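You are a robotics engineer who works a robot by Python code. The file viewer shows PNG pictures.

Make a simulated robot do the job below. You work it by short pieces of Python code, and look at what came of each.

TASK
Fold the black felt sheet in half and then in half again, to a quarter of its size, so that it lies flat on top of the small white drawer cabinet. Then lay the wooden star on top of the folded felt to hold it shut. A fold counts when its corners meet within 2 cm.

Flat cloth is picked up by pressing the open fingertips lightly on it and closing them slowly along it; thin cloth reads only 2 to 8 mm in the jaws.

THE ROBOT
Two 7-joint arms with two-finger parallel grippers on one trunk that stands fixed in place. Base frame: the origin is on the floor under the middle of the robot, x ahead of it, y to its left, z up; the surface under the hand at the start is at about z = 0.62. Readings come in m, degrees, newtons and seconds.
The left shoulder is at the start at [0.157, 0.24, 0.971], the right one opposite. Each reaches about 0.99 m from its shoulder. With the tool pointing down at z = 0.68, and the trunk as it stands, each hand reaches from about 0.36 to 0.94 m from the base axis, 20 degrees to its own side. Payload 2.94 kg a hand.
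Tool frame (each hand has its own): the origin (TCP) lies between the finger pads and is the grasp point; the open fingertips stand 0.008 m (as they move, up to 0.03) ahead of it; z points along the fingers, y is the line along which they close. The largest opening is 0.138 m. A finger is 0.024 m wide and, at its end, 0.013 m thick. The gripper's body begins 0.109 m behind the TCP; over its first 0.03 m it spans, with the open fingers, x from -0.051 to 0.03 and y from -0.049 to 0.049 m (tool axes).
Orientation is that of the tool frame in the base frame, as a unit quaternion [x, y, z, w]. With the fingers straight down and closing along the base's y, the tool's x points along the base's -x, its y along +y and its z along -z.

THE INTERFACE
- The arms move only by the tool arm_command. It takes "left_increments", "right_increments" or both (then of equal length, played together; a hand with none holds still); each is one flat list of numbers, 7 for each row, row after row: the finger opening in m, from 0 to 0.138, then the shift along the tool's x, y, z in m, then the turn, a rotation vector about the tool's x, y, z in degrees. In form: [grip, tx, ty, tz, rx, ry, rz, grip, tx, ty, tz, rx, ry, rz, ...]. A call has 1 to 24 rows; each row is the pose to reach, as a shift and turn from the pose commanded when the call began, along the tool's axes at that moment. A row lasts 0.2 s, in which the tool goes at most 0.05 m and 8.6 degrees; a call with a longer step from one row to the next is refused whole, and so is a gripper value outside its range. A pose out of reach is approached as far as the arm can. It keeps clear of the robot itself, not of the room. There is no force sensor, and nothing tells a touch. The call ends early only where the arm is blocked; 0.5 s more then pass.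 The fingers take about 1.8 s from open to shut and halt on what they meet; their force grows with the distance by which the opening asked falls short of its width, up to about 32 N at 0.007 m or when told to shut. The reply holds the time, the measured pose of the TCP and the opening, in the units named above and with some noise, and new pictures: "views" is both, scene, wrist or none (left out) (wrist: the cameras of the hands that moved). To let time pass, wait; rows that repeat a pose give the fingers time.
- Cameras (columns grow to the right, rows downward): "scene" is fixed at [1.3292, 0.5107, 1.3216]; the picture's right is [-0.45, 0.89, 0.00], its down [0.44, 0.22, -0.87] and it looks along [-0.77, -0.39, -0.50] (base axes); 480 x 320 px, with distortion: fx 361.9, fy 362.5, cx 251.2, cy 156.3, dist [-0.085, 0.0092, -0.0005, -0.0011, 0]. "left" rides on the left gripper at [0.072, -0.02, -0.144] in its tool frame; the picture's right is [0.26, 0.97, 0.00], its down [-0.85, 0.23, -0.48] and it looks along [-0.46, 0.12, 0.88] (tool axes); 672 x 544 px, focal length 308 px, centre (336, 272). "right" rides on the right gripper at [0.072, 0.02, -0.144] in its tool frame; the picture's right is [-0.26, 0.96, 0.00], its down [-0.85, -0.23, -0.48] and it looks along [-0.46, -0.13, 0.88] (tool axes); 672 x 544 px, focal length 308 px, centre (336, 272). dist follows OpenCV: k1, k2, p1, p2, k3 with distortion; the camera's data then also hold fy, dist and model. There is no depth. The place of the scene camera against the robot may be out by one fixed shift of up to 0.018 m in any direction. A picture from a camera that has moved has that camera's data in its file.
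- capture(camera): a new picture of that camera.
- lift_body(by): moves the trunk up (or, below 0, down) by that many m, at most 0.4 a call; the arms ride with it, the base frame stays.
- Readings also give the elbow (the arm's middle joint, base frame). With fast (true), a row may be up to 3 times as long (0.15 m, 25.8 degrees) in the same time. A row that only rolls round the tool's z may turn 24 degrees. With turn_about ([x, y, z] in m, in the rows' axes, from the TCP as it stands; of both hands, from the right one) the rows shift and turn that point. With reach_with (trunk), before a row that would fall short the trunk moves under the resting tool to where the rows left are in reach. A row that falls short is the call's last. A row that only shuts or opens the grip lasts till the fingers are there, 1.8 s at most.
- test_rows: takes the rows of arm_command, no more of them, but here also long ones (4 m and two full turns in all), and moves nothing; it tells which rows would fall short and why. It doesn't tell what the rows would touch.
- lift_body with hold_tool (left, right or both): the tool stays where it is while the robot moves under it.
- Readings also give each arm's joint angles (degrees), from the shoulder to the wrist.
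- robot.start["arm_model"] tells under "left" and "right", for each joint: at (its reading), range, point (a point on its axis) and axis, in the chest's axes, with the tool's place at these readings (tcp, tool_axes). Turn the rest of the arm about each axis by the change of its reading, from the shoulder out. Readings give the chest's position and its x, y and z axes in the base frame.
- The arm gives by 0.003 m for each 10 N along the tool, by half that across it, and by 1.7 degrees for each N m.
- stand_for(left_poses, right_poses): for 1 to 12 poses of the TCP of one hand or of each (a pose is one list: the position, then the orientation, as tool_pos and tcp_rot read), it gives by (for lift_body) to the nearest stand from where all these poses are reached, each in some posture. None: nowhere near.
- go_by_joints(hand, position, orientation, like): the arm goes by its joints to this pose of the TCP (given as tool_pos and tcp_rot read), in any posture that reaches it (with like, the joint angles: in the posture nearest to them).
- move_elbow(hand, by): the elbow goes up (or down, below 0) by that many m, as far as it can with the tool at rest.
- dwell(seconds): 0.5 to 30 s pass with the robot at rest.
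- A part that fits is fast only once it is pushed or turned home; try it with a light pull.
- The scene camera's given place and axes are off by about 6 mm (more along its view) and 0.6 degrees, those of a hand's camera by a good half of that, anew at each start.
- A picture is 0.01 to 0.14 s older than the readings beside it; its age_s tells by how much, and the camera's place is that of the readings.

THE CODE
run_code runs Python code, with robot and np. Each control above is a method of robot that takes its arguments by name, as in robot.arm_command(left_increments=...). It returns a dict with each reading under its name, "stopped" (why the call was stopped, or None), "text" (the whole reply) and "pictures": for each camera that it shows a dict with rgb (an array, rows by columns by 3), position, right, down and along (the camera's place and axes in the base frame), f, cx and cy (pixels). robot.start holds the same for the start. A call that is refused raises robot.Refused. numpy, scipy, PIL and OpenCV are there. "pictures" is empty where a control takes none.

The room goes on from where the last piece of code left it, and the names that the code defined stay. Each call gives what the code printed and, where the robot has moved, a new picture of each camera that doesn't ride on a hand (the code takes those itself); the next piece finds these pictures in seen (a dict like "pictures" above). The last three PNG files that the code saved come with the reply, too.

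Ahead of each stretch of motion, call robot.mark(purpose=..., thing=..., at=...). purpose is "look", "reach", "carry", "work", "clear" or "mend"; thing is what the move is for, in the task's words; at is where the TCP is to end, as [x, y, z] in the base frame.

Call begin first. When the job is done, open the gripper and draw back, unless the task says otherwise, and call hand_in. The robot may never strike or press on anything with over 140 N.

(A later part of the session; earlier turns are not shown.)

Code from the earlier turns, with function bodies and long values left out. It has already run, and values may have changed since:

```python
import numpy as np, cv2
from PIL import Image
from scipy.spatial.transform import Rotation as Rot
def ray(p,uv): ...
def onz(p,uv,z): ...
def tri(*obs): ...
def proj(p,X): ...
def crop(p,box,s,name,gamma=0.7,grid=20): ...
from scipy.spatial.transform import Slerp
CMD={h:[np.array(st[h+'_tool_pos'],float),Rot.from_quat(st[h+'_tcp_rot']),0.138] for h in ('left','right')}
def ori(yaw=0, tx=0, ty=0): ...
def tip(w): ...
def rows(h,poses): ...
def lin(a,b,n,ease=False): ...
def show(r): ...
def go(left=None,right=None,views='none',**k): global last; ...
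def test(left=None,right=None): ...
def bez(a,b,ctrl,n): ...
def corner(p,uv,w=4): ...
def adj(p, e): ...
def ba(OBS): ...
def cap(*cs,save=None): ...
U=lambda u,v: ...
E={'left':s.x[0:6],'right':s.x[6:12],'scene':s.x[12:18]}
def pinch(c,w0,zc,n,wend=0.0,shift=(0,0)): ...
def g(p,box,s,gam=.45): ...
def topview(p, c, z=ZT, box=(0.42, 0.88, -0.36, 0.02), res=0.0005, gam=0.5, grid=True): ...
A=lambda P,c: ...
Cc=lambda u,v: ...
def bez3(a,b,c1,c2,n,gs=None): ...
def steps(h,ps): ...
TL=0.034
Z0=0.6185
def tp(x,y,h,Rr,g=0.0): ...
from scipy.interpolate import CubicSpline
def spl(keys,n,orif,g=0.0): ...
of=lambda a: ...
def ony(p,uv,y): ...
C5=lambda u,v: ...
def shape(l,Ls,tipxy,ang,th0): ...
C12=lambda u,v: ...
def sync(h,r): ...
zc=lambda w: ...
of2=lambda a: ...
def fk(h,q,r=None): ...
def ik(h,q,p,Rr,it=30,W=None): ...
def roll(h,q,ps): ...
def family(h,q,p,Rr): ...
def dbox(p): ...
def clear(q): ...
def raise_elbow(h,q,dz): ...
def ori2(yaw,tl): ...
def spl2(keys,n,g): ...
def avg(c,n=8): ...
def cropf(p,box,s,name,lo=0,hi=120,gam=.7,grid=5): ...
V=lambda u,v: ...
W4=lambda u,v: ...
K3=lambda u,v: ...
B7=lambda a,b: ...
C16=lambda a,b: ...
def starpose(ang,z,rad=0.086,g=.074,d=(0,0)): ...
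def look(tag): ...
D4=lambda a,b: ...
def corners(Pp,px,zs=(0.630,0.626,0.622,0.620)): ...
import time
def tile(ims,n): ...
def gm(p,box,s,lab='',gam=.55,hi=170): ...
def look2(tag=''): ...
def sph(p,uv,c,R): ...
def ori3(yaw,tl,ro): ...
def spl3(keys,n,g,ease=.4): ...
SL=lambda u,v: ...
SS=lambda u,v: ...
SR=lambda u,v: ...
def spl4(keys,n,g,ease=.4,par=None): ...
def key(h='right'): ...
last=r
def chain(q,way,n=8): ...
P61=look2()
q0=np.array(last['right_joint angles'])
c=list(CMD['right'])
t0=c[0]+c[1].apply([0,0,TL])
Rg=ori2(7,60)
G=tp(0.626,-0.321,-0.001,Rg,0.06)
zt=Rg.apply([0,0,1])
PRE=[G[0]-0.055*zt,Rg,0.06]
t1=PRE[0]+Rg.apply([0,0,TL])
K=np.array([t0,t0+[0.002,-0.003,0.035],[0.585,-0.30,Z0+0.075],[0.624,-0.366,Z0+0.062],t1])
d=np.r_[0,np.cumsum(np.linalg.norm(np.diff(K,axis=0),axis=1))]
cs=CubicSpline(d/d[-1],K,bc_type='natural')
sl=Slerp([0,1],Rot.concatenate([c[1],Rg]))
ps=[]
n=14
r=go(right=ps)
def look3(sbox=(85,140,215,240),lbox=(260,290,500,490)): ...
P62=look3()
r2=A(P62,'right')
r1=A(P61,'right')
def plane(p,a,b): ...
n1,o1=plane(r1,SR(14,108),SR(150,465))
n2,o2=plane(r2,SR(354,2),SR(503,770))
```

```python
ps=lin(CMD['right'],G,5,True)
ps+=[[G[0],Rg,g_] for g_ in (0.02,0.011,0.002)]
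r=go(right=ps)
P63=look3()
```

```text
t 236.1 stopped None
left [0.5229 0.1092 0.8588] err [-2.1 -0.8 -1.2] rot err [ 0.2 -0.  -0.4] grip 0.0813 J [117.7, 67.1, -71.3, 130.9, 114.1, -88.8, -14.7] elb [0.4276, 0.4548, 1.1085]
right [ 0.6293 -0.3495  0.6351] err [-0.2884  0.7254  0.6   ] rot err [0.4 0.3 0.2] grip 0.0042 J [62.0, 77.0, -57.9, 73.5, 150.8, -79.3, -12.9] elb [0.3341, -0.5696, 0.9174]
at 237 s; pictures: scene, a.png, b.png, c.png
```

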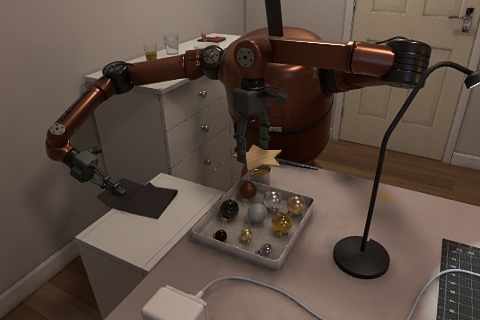

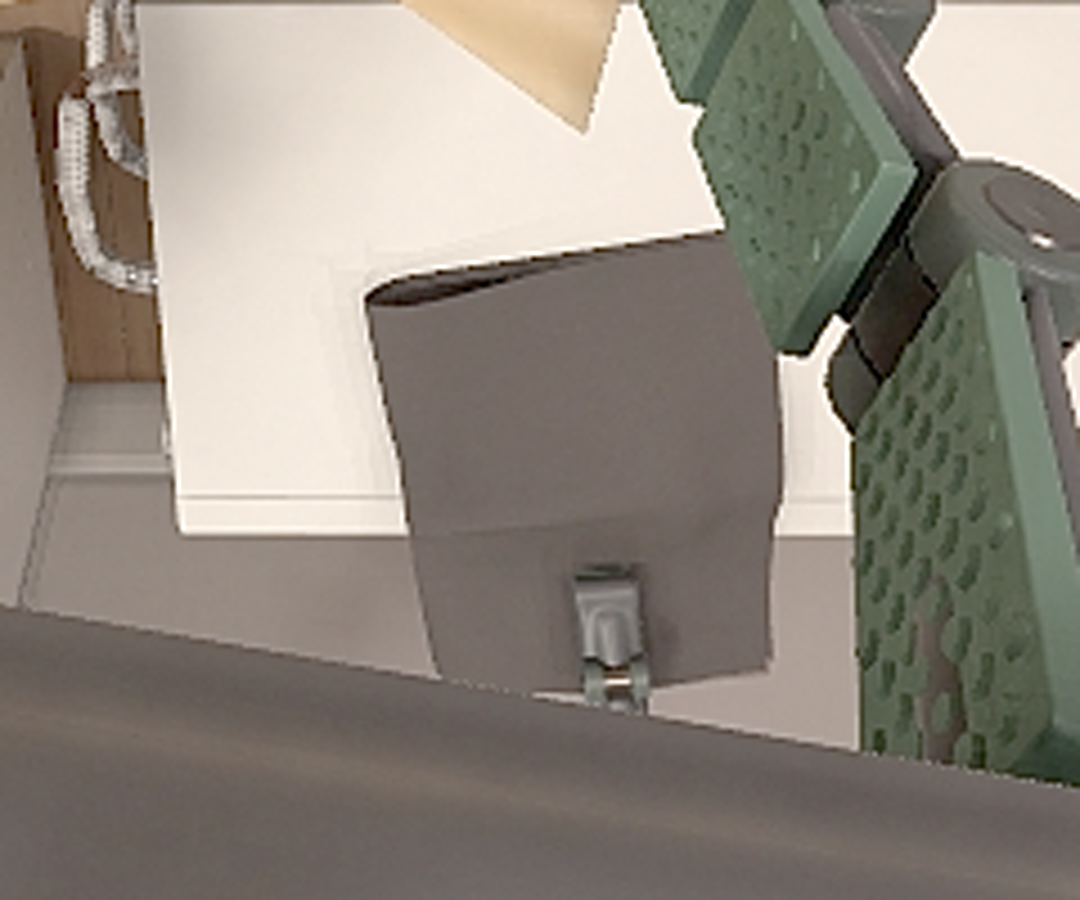

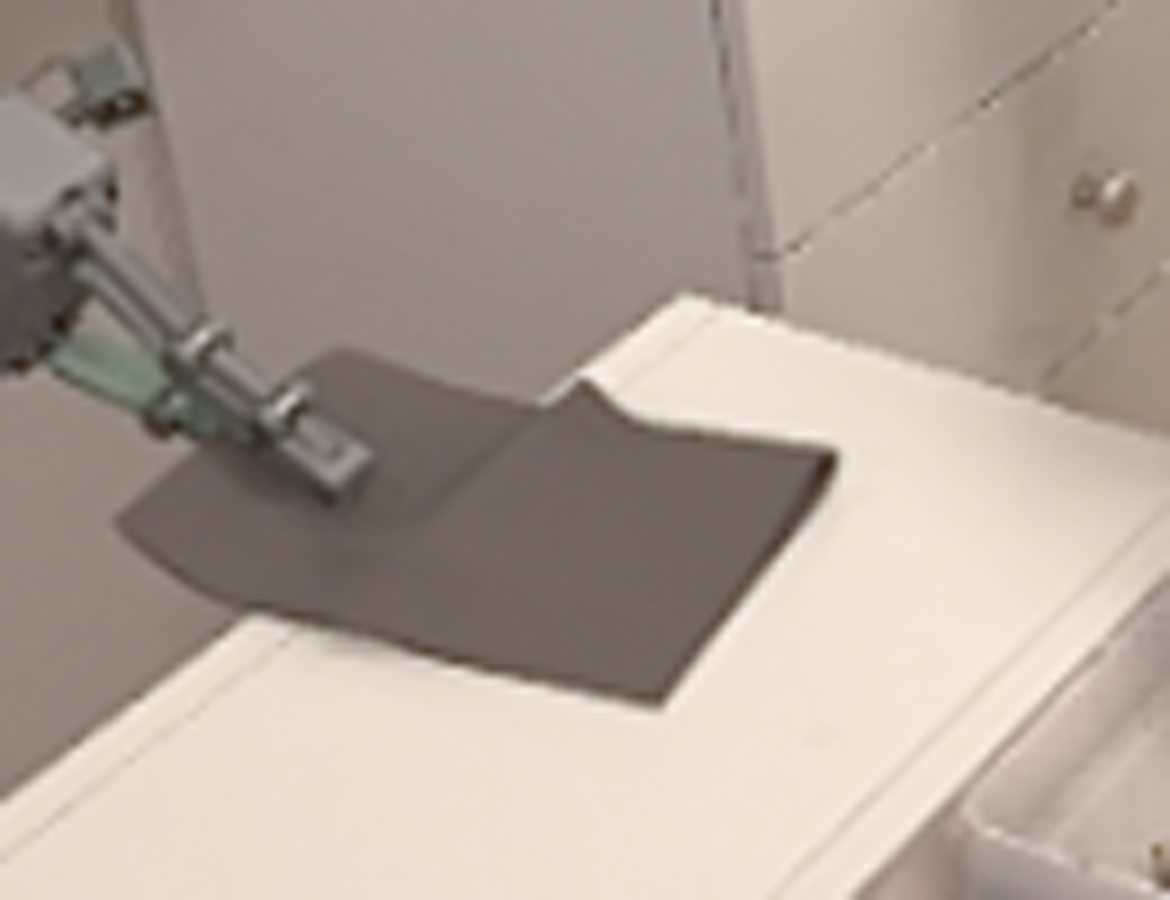

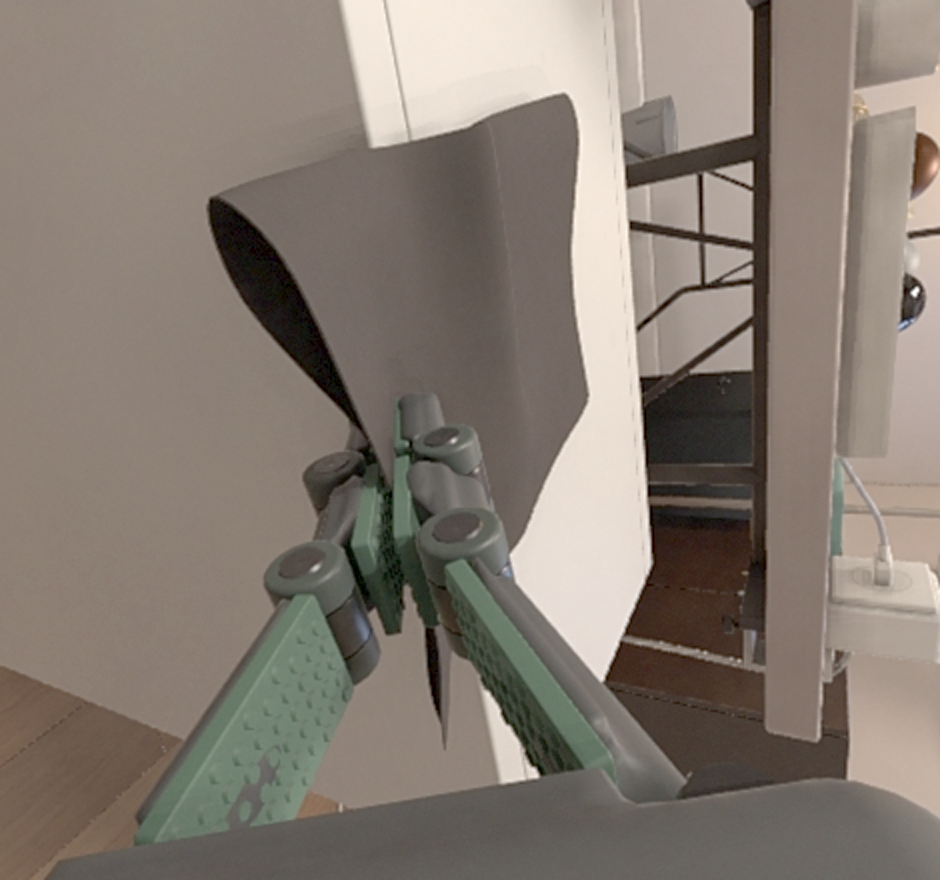

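```python
print(last['text'][:1500])
print('clear',clear(np.array(last['right_joint angles'])))
o=[]
for i in range(4):
    rr_=robot.capture(camera='right');o.append(rr_['pictures']['right']);print(rr_.get('clock'),rr_.get('right_grip_width'),rr_.get('right_tool_pos'))
    time.sleep(0.2)
Image.fromarray(tile([gm(p,(200,80,480,440),1.5,hi=220) for p in [P63['right'],o[0],o[-1]]],3)).save('a.png')
```

```text
clock: 236.1
left_tool_pos: [0.5229, 0.1092, 0.8588]
left_tcp_rot: [0.795, 0.606, 0.001, -0.001]
left_grip_width: 0.0813
left_joint angles: [117.7, 67.1, -71.3, 130.9, 114.1, -88.8, -14.7]
left_elbow: [0.4276, 0.4548, 1.1085]
right_tool_pos: [0.6293, -0.3495, 0.6351]
right_tcp_rot: [-0.053, 0.863, 0.502, -0.033]
right_grip_width: 0.0042
right_joint angles: [62.0, 77.0, -57.9, 73.5, 150.8, -79.3, -12.9]
right_elbow: [0.3341, -0.5696, 0.9174]
right joints allow a turn about the tool's z of: [190.0, -180.0]
trunk travel left (down, up): [-0.136, 0.598]
chest position: [0.1052, 0.0002, 0.9645]
chest axes: [[0.9563, 0.0001, -0.2923], [0.0, 1.0, 0.0005], [0.2923, -0.0005, 0.9563]]
clear 0.020155384279663825
None None None
None None None
None None None
None None None
at 242 s; pictures: a.png
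```

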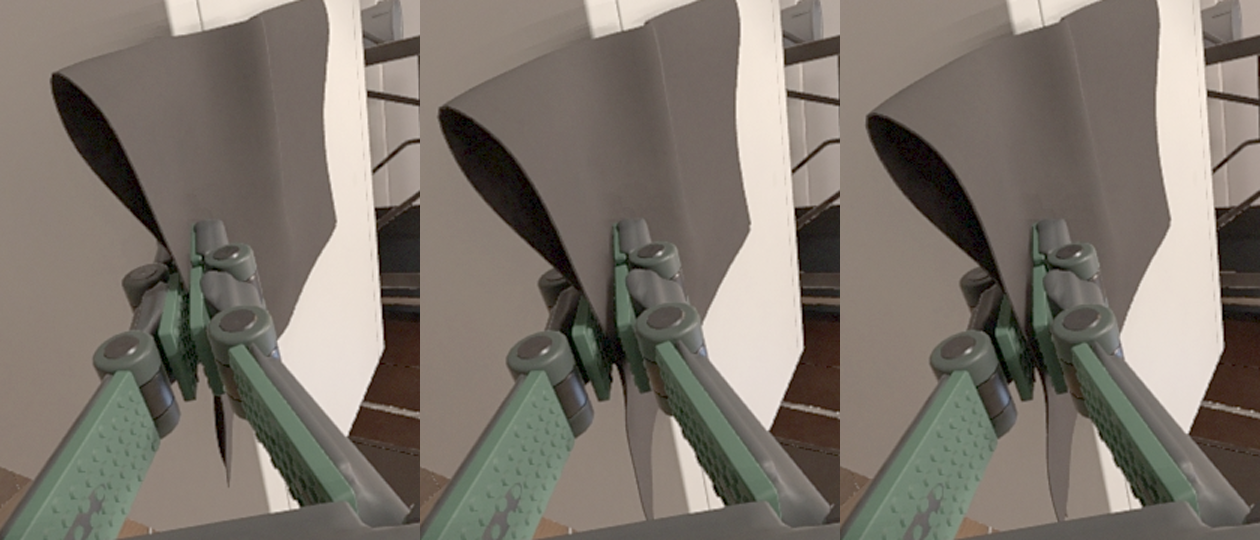

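```python
ps=[tp(0.626,-0.322,0.012,Rg,0.002),tp(0.625,-0.316,0.028,Rg,0.002),tp(0.623,-0.298,0.032,Rg,0.002),tp(0.620,-0.272,0.031,Rg,0.002),tp(0.618,-0.252,0.030,Rg,0.002),tp(0.617,-0.243,0.030,Rg,0.002),tp(0.617,-0.243,0.030,Rg,0.015)]
robot.mark(purpose='mend',thing='black felt sheet (creeping in the jaws)',at=ps[-1][0].round(3).tolist())
r=go(right=ps)
print('clear',clear(np.array(r['right_joint angles'])))
P64=look3(sbox=(95,140,225,240),lbox=(260,250,500,450))
```

```text
t 243.2 stopped stopped in row 3 (right hand): the arm was blocked; the commanded pose is now the measured one
left [0.5229 0.1094 0.8588] err [-2.1 -0.6 -1.2] rot err [ 0.2 -0.  -0.1] grip 0.0813 J [117.7, 67.1, -71.3, 130.9, 114.1, -88.9, -14.7] elb [0.4276, 0.4548, 1.1085]
right [ 0.6291 -0.3506  0.6481] err [  8.5116 -78.3746 -17.4   ] rot err [0.4 0.1 0.2] grip 0.001 J [60.5, 77.6, -54.0, 74.9, 149.4, -80.1, -10.5] elb [0.3297, -0.5737, 0.92]
clock: 243.2
left_tool_pos: [0.5229, 0.1094, 0.8588]
left_tcp_rot: [0.794, 0.608, 0.001, -0.001]
left_grip_width: 0.0813
left_joint angles: [117.7, 67.1, -71.3, 130.9, 114.1, -88.9, -14.7]
left_elbow: [0.4276, 0.4548, 1.1085]
right_tool_pos: [0.6291, -0.3506, 0.6481]
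right_tcp_rot: [-0.054, 0.863, 0.502, -0.032]
right_grip_width: 0.001
right_joint angles: [60.5, 77.6, -54.0, 74.9, 149.4, -80.1, -10.5]
right_elbow: [0.3297, -0.5737, 0.92]
right joints allow a turn about the tool's z of: [190.0, -180.0]
trunk travel left (down, up): [-0.135, 0.599]
chest position: [0.1053, 0.0003, 0.9643]
chest axes: [[0.9562, 0.0003, -0.2926], [-0.0002, 1.0, 0.0004], [0.2926, -0.0003, 0.9562]]
stopped in row 3 (right hand): the arm was blocked; the commanded pose is now the measured one
clear 0.01624221948577232
at 246 s; pictures: scene, a.png, b.png, c.png
```

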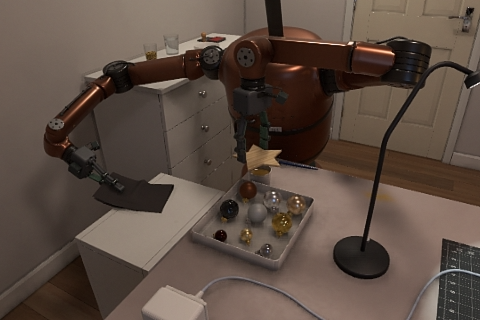

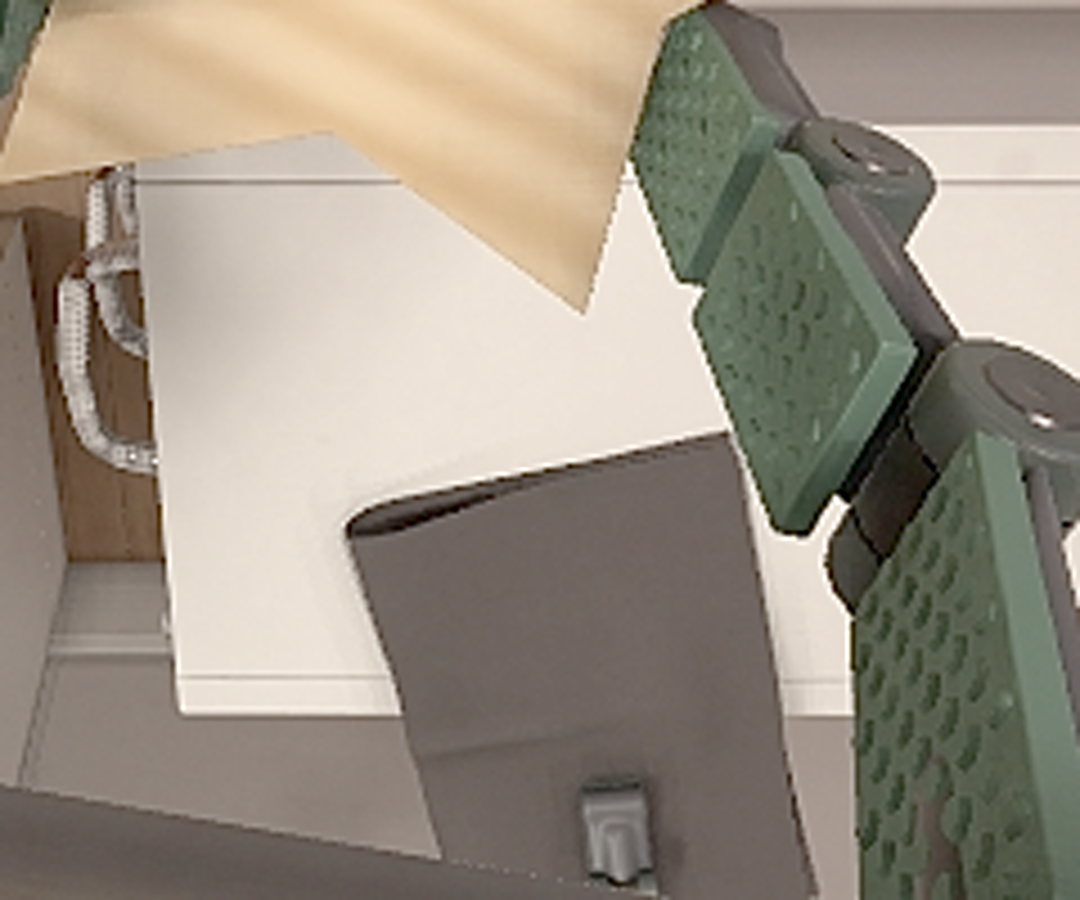

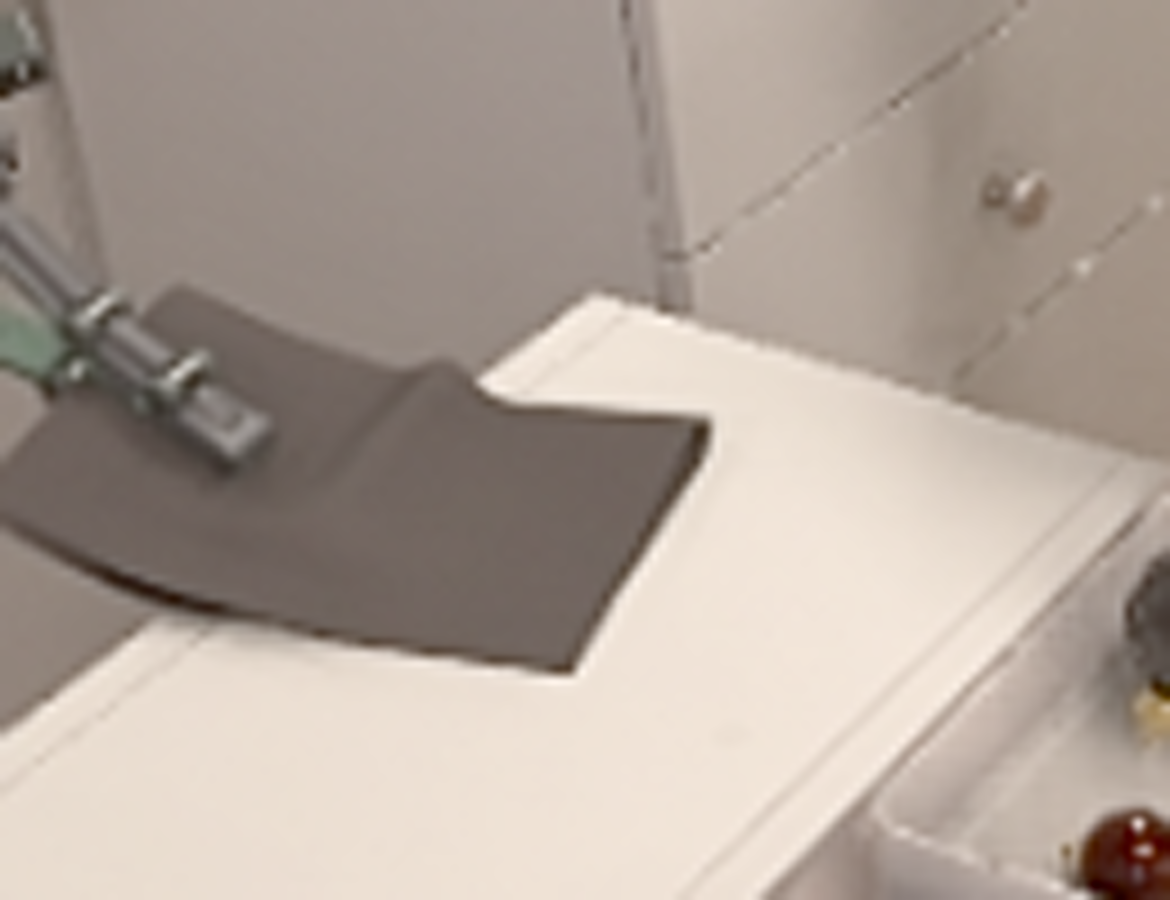

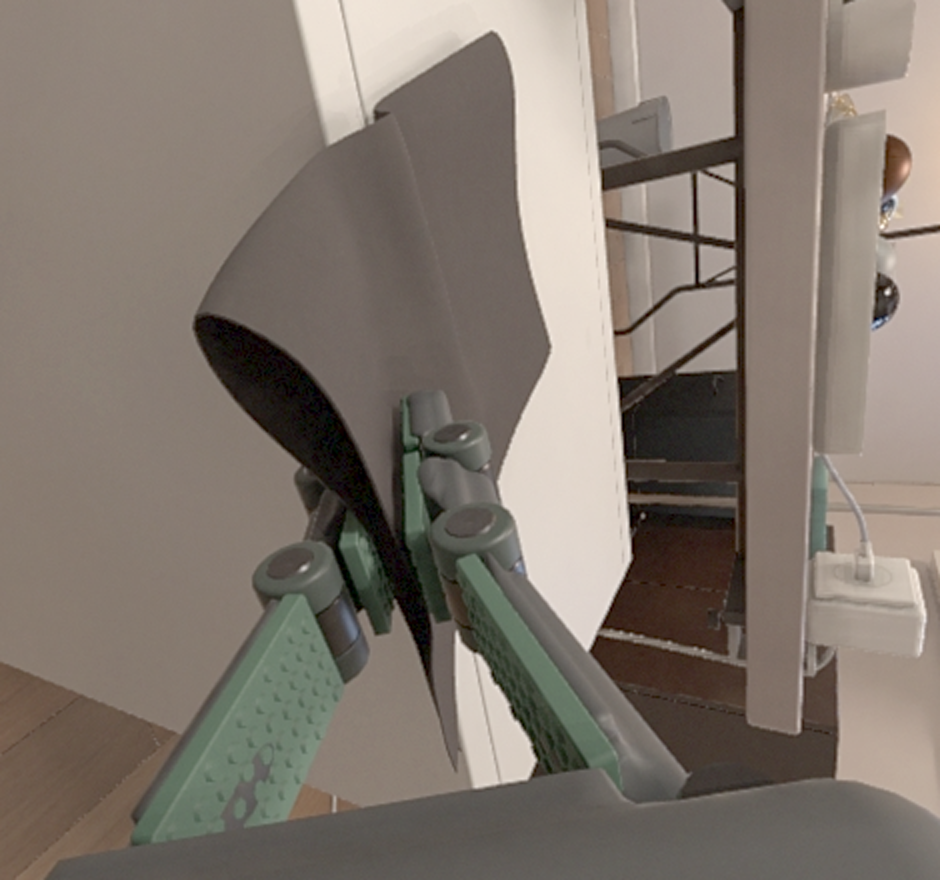

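```python
sync('right',last)
robot.mark(purpose='mend',thing='black felt sheet (creeping in the jaws)',at=[0.62,-0.27,0.665])
c=CMD['right']
r=go(right=[[c[0],c[1],0.0055]])
if r['stopped']: sync('right',r)
ps=[tp(0.625,-0.319,0.024,Rg,0.0055),tp(0.624,-0.308,0.032,Rg,0.0055),tp(0.622,-0.288,0.034,Rg,0.0055),tp(0.619,-0.262,0.033,Rg,0.0055),tp(0.616,-0.240,0.031,Rg,0.0055),tp(0.614,-0.228,0.030,Rg,0.0055)]
r=go(right=ps)
if r['stopped']: sync('right',r)
print('clear',clear(np.array(r['right_joint angles'])))
P65=look3(sbox=(95,140,225,240),lbox=(260,250,500,450))
```

```text
t 246.6 stopped None
left [0.5229 0.1093 0.8589] err [-2.1 -0.7 -1.1] rot err [ 0.2 -0.  -0.1] grip 0.0813 J [117.7, 67.1, -71.3, 130.9, 114.1, -88.9, -14.7] elb [0.4276, 0.4548, 1.1085]
right [ 0.6298 -0.352   0.6497] err [ 0.7 -1.4  1.6] rot err [-0.1  0.1 -0.2] grip 0.0057 J [60.6, 77.6, -53.9, 74.5, 149.3, -80.3, -10.4] elb [0.3297, -0.5737, 0.92]
t 248.3 stopped None
left [0.5229 0.1092 0.8589] err [-2.1 -0.8 -1.1] rot err [ 0.2 -0.  -0.1] grip 0.0813 J [117.7, 67.1, -71.2, 130.9, 114.2, -88.9, -14.7] elb [0.4301, 0.4564, 1.1108]
right [ 0.6202 -0.2593  0.6667] err [ 2.6116 -2.0746  1.2   ] rot err [-0.2  0.   0. ] grip 0.0057 J [62.5, 79.1, -55.2, 91.6, 147.7, -66.6, -1.0] elb [0.3292, -0.5717, 0.9277]
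clear 0.021070991952646605
at 248 s; pictures: scene, a.png, b.png, c.png
```

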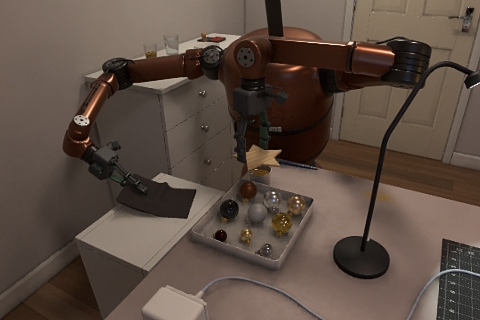

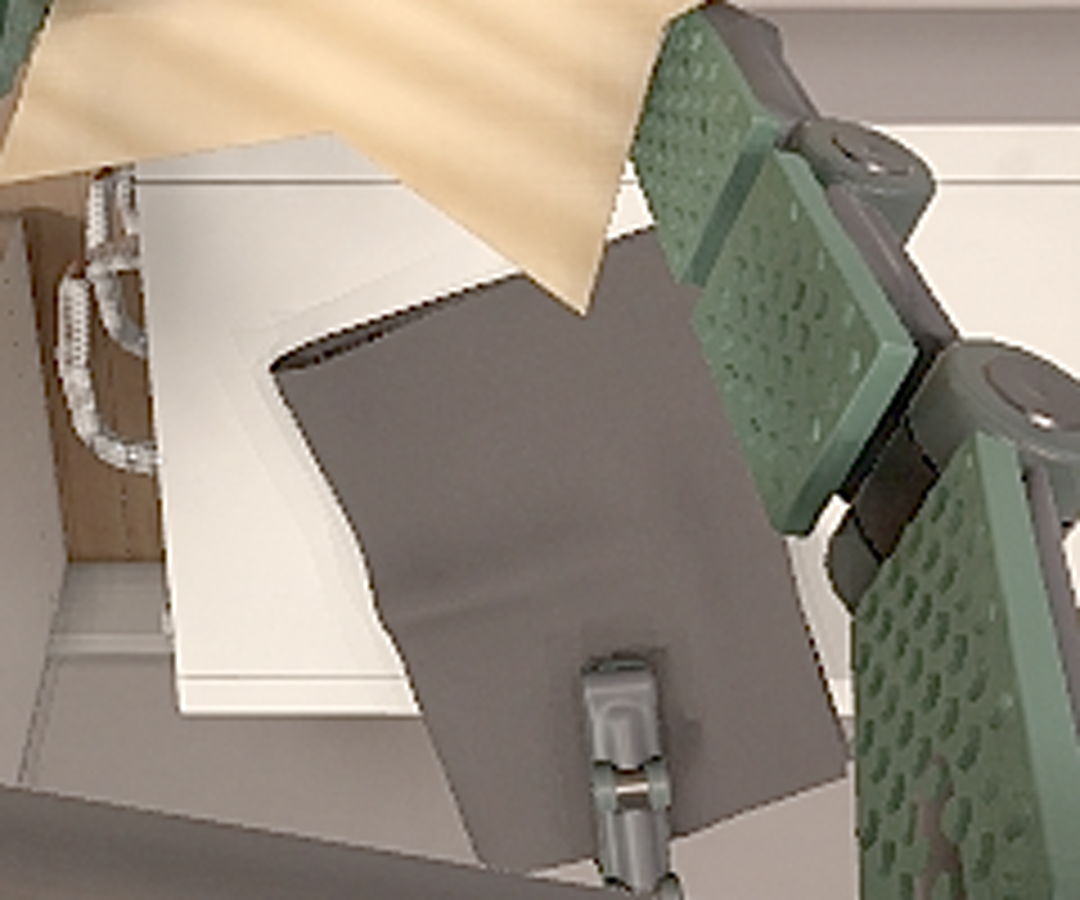

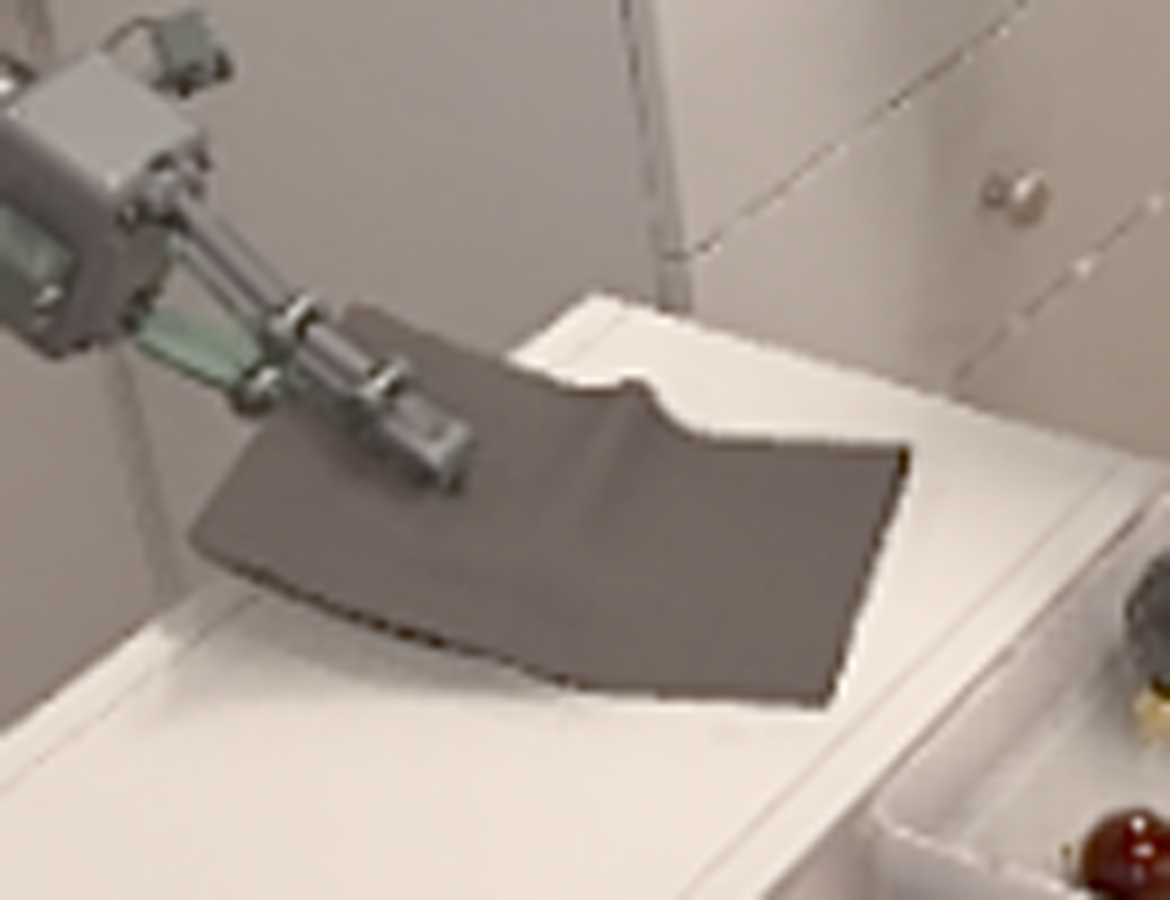

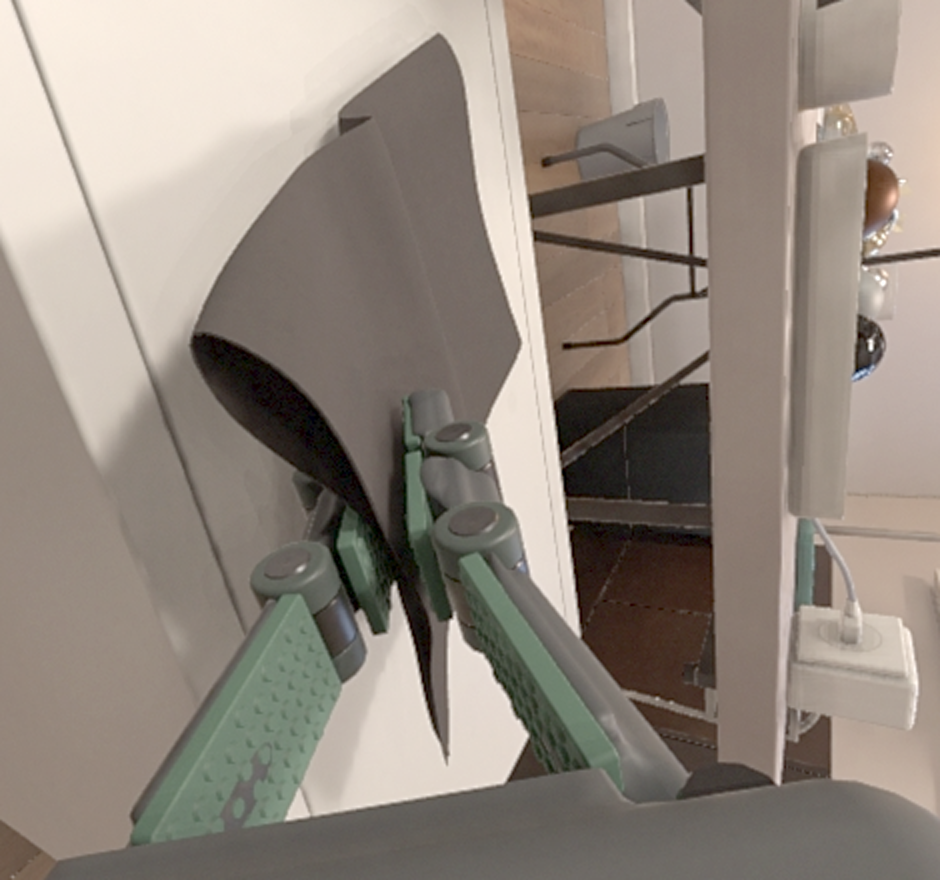

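```python
S65=avg('scene',16);s=adj(S65,E['scene']);ll=A(P65,'left');rr=A(P65,'right')
mk=lambda x0,y0,k:(lambda u,v:(x0+(u+.5)/k-.5,y0+(v+.5)/k-.5))
SL=mk(260,250,4.5);SS=mk(95,140,9)
Rm=Rot.from_quat(last['right_tcp_rot']);T=np.array(last['right_tool_pos'])+Rm.apply([0,0,TL]);print('tip',T)
pts={}
pts['c34']=tri((s,SS(190,545)),(rr,SR(447,765)),(ll,SL(848,772)))
pts['tubeA']=tri((s,SS(355,305)),(rr,SR(196,334)),(ll,SL(487,866)))
pts['tubeB']=tri((s,SS(912,450)),(rr,SR(438,35)),(ll,SL(272,370)))
pts['c12']=tri((s,SS(830,708)),(rr,SR(521,343)))
pts['vertex']=tri((s,SS(635,380)),(rr,SR(372,118)),(ll,SL(385,622)))
for k_,(X,e) in pts.items(): print(k_,X.round(4),e,'tool',Rm.inv().apply(X-T).round(3))
```

```text
tip [ 0.6166 -0.2301  0.6496]
c34 [ 0.7073 -0.2754  0.6684] [0.0034, 0.0012, 0.0036] tool [-0.084 -0.012 -0.058]
tubeA [ 0.5718 -0.3198  0.6772] [0.0028, 0.0035, 0.0029] tool [ 0.055 -0.018 -0.086]
tubeB [ 0.4948 -0.1223  0.6247] [0.0032, 0.0016, 0.0022] tool [0.108 0.04  0.118]
c12 [ 0.6304 -0.0633  0.6165] [0.0013, 0.0013] tool [-0.034  0.054  0.158]
vertex [ 0.5334 -0.2196  0.6501] [0.0027, 0.0028, 0.0015] tool [0.081 0.011 0.018]
at 248 s; pictures: none, as the robot has not moved
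```

```python
OFFY=Rot.from_euler('y',11.5,degrees=True)
print('felt v in tool',OFFY.apply([0,0,1]))
def fo(yaw,tl): return ori2(yaw,tl)*OFFY.inv()
Fm=CMD['right'][1]*OFFY;v=Fm.apply([0,0,1]);print('heading',np.degrees(np.arctan2(-v[0],v[1])),'tilt',np.degrees(np.arccos(-v[2])),'u',-Fm.apply([1,0,0]))
def splf(keys,n,g,ease=.4,R0=None,blend=4):
    K=np.array(keys,float);d=np.r_[0,np.cumsum(np.linalg.norm(np.diff(K[:,:3],axis=0),axis=1))];cs=CubicSpline(d/d[-1],K,bc_type='natural');o=[]
    dR=(R0*fo(K[0,4],K[0,3]).inv()).as_rotvec() if R0 is not None else np.zeros(3)
    for i in range(1,n+1):
        t=i/n;t=(1-ease)*t+ease*(0.5-0.5*np.cos(np.pi*t));k=cs(t)
        o.append(tp(k[0],k[1],k[2],Rot.from_rotvec(dR*max(0,1-i/blend))*fo(k[4],k[3]),g))
    return o
q0=np.array(last['right_joint angles'])
pa=splf([[0.614,-0.228,0.030,60,20],[0.622,-0.228,0.085,54,16],[0.635,-0.255,0.14,45,12],[0.642,-0.275,0.158,40,10]],11,0.0055,R0=CMD['right'][1],blend=6)
pb=splf([[0.642,-0.275,0.158,40,10],[0.641,-0.268,0.125,40,10],[0.635,-0.23,0.085,45,10],[0.628,-0.19,0.045,54,10],[0.627,-0.185,0.022,60,10]],14,0.0055)
ps=pa+pb;print(steps('right',ps))
for dz in (0,0.03):
  q1=raise_elbow('right',q0,dz) if dz else q0
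  print(q1.round(0))
  for (q,e),p in list(zip(roll('right',q1,ps),ps))[::3]: w=fk('right',q)[2][5];print(q,e,round(clear(q),3),w.round(3))
```

```text
felt v in tool [0.1994 0.     0.9799]
heading 20.220559178127782 tilt 60.66189286805494 u [ 0.9516  0.2908 -0.0997]
(np.float64(0.01701163380490276), np.float64(2.565434247652895))
[ 62.  79. -55.  92. 148. -67.  -1.]
[ 63.  80. -55.  94. 147. -65.  -1.] [ 0.325 -0.574  0.936] 0.022 [ 0.643 -0.471  0.807]
[ 66.  85. -54. 100. 145. -61.   4.] [ 0.312 -0.582  0.969] 0.036 [ 0.634 -0.466  0.864]
[ 71.  91. -54. 105. 140. -60.  11.] [ 0.296 -0.587  1.004] 0.062 [ 0.623 -0.469  0.933]
[ 75.  94. -54. 108. 135. -63.  18.] [ 0.285 -0.589  1.026] 0.08 [ 0.615 -0.465  0.98 ]
[ 75.  94. -55. 109. 132. -61.  20.] [ 0.285 -0.589  1.025] 0.079 [ 0.614 -0.462  0.975]
[ 73.  92. -56. 110. 131. -57.  19.] [ 0.292 -0.588  1.011] 0.069 [ 0.614 -0.45   0.944]
[ 69.  89. -57. 110. 133. -51.  17.] [ 0.303 -0.585  0.99 ] 0.05 [ 0.611 -0.44   0.892]
[ 65.  85. -56. 108. 137. -48.  11.] [ 0.313 -0.582  0.961] 0.031 [ 0.613 -0.43   0.848]
[ 59.  80. -54. 102. 145. -49.   1.] [ 0.316 -0.577  0.924] 0.008 [ 0.613 -0.436  0.785]
[ 73.  81. -70.  90. 155. -64.  -7.]
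[ 74.  82. -70.  93. 155. -63.  -6.] [ 0.339 -0.568  0.967] 0.052 [ 0.643 -0.471  0.81 ]
[ 78.  87. -70. 100. 151. -59.  -1.] [ 0.322 -0.576  0.998] 0.066 [ 0.632 -0.464  0.864]
[ 84.  92. -70. 105. 145. -58.   7.] [ 0.302 -0.581  1.03 ] 0.088 [ 0.623 -0.463  0.932]
[ 89.  95. -70. 107. 138. -60.  15.] [ 0.287 -0.583  1.049] 0.102 [ 0.619 -0.466  0.986]
[ 89.  95. -71. 108. 136. -59.  16.] [ 0.288 -0.584  1.048] 0.101 [ 0.617 -0.463  0.98 ]
[ 86.  93. -72. 109. 135. -54.  15.] [ 0.297 -0.582  1.037] 0.093 [ 0.617 -0.452  0.943]
[ 82.  90. -73. 110. 139. -48.  12.] [ 0.311 -0.579  1.019] 0.079 [ 0.611 -0.434  0.89 ]
[ 77.  86. -72. 107. 145. -45.   5.] [ 0.324 -0.575  0.991] 0.061 [ 0.612 -0.427  0.839]
[ 69.  82. -68. 101. 154. -47.  -6.] [ 0.332 -0.572  0.955] 0.035 [ 0.61  -0.437  0.782]
at 248 s; pictures: none, as the robot has not moved
```

```python
robot.mark(purpose='work',thing='black felt sheet (second fold: lift)',at=pa[-1][0].round(3).tolist())
r=robot.move_elbow(hand='right',by=0.035);show(r);last=r
r=go(right=pa)
if r['stopped']: sync('right',r)
print('clear',clear(np.array(r['right_joint angles'])))
P66=look3(sbox=(85,125,215,230),lbox=(260,270,500,470))
```

```text
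t 249.4 stopped None
left [0.5231 0.1093 0.8587] err [-1.9 -0.7 -1.3] rot err [ 0.2 -0.  -0.1] grip 0.0813 J [117.7, 67.1, -71.3, 130.9, 114.1, -88.9, -14.7] elb [0.4303, 0.4578, 1.1145]
right [ 0.6186 -0.2596  0.6665] err [ 1.0116 -2.3746  1.    ] rot err [-0.1  0.   0. ] grip 0.0057 J [72.4, 80.8, -69.6, 90.5, 154.8, -64.2, -6.7] elb [0.3407, -0.566, 0.9571]
t 252.1 stopped None
left [0.5229 0.1092 0.8588] err [-2.1 -0.8 -1.2] rot err [ 0.1  0.1 -0.1] grip 0.0813 J [117.9, 67.2, -71.1, 130.9, 114.4, -89.0, -14.7] elb [0.4293, 0.4538, 1.1102]
right [ 0.6411 -0.3007  0.8027] err [ 2.0567 -3.4322  0.6774] rot err [-0.1 -0.2 -0.4] grip 0.0057 J [85.1, 95.6, -63.9, 107.8, 135.3, -61.5, 18.5] elb [0.2823, -0.585, 1.0451]
clear 0.09713954213915384
at 252 s; pictures: scene, a.png, b.png, c.png
```

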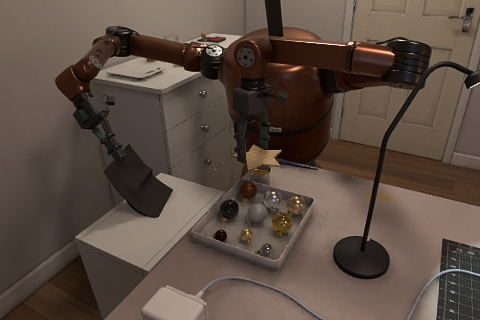

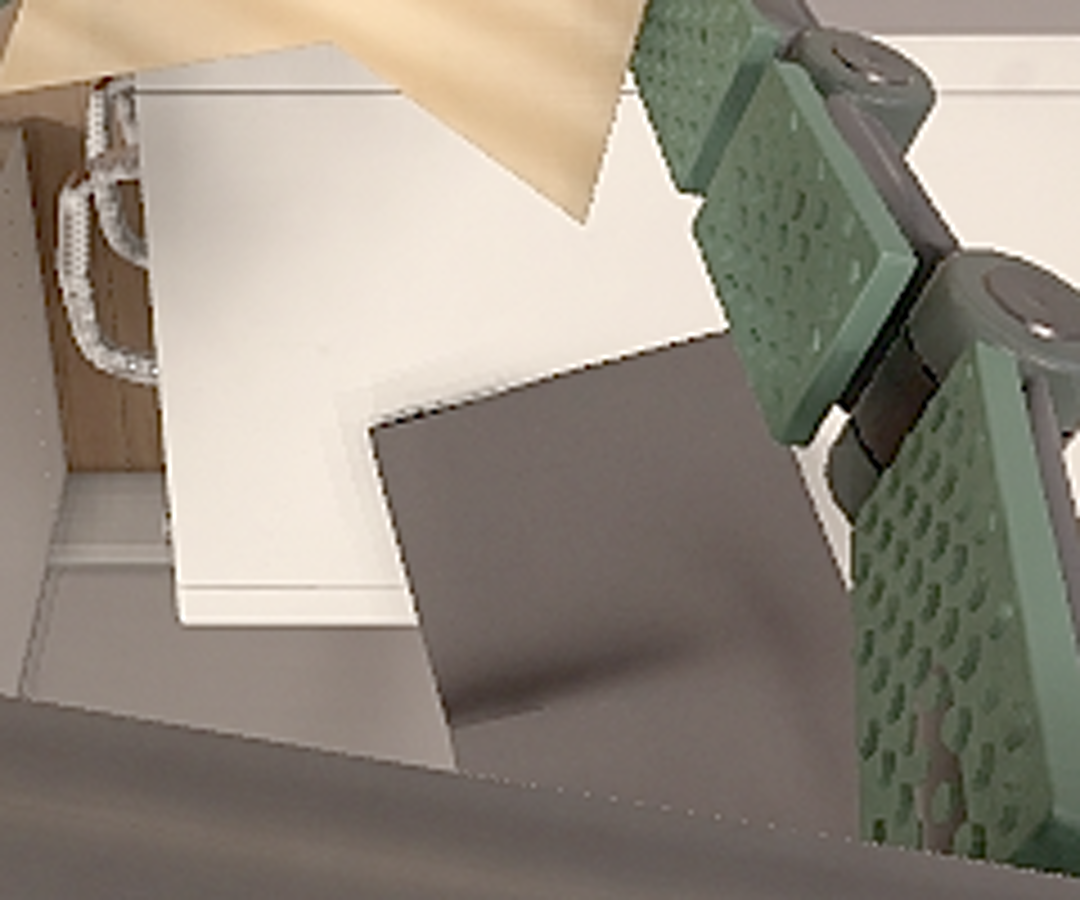

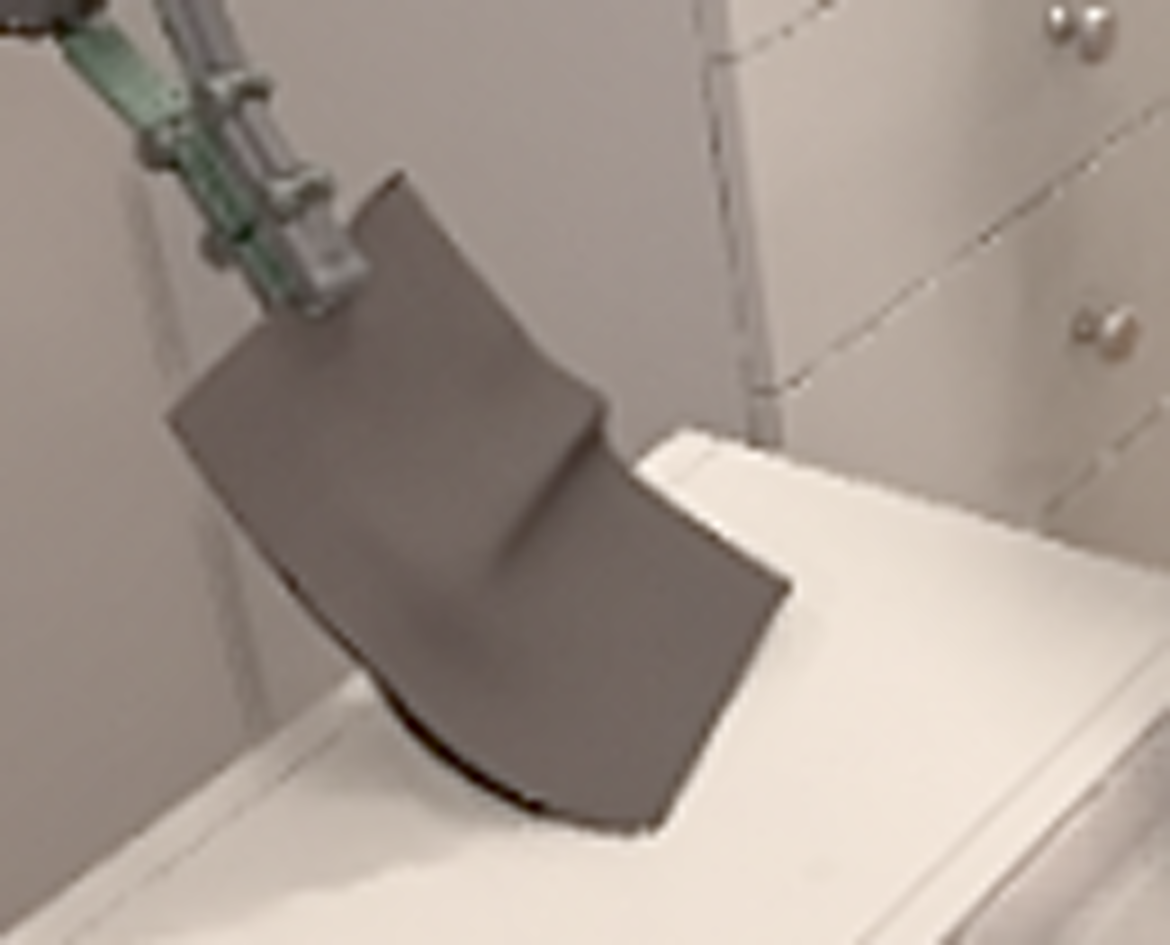

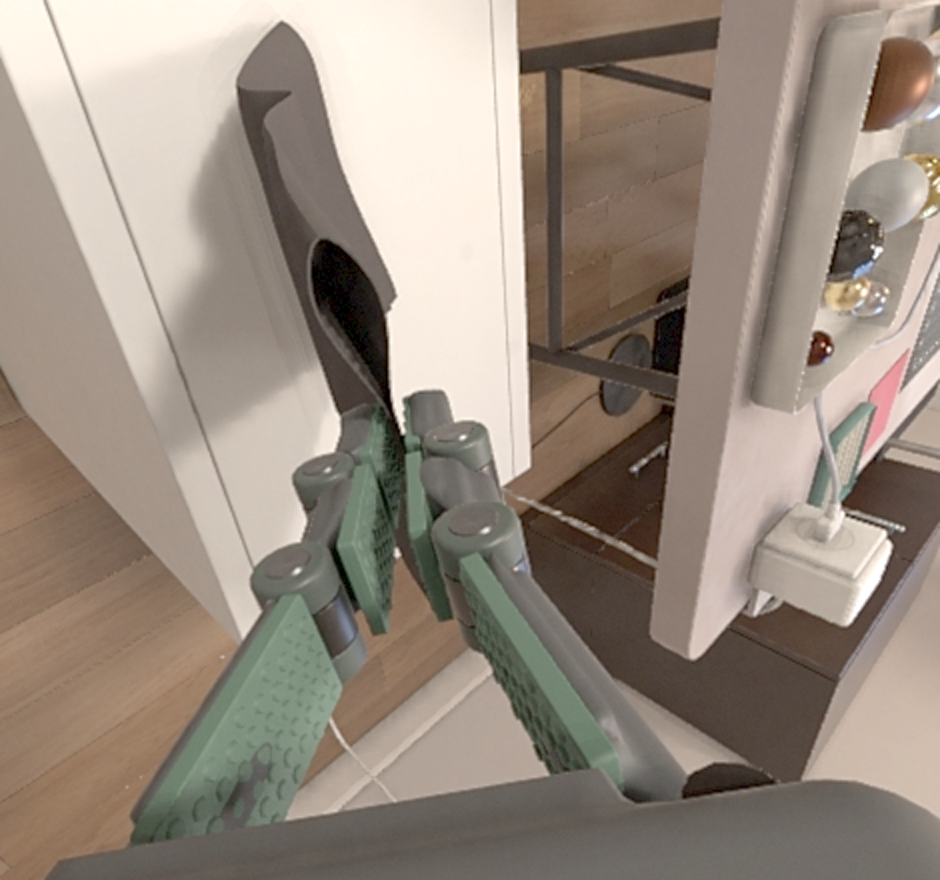

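```python
R66=avg('right',6);S66=avg('scene',16);s=adj(S66,E['scene']);ll=A(P66,'left');rr=adj(R66,E['right'])
cropf(R66,(270,130,390,370),4.5,'a.png',lo=0,hi=130,gam=.6,grid=10)
cropf(S66,(98,135,158,190),18,'b.png',lo=5,hi=110,gam=.6)
SL=mk(260,270,4.5);SS=mk(85,125,9)
Rm=Rot.from_quat(last['right_tcp_rot']);T=np.array(last['right_tool_pos'])+Rm.apply([0,0,TL]);print('tip',T)
pts={}
pts['tubeA']=tri((s,SS(402,172)),(rr,SR(320,238)))
pts['tubeB']=tri((s,SS(792,585)),(rr,SR(282,21)),(ll,SL(370,428)))
pts['c12']=tri((s,SS(660,830)),(rr,SR(397,296)))
pts['vertex']=tri((s,SS(605,405)),(rr,SR(291,92)),(ll,SL(450,725)))
for k_,(X,e) in pts.items(): print(k_,X.round(4),e,'tool',Rm.inv().apply(X-T).round(3))
for X in sph(s,SS(167,418),pts['tubeA'][0],0.14): print('c34',X,Rm.inv().apply(X-T).round(3),proj(rr,X))
for z in (-0.003,-0.013,-0.023,-0.033): print(z,proj(rr,T+Rm.apply([0.012,0,z])))
```

```text
tip [ 0.6443 -0.2785  0.7771]
tubeA [ 0.5802 -0.3072  0.7962] [0.0008, 0.0008] tool [ 0.061 -0.001 -0.039]
tubeB [ 0.5292 -0.1949  0.6225] [0.0023, 0.0017, 0.0017] tool [ 0.135 -0.021  0.16 ]
c12 [ 0.6666 -0.1479  0.6164] [0.0008, 0.0008] tool [-0.002 -0.007  0.208]
vertex [ 0.5556 -0.2496  0.7038] [0.0034, 0.0022, 0.0023] tool [ 0.098 -0.014  0.066]
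c34 [ 0.717  -0.2895  0.7723] [-0.071 -0.021  0.003] [[329.8023 331.7605]]
c34 [ 0.6394 -0.3912  0.7012] [ 0.021 -0.133 -0.017] [[107.5417 276.7942]]
-0.003 [[325.9225 226.9345]]
-0.013 [[325.4676 233.0622]]
-0.023 [[324.9649 239.8339]]
-0.033 [[324.4065 247.3565]]
at 252 s; pictures: a.png, b.png
```

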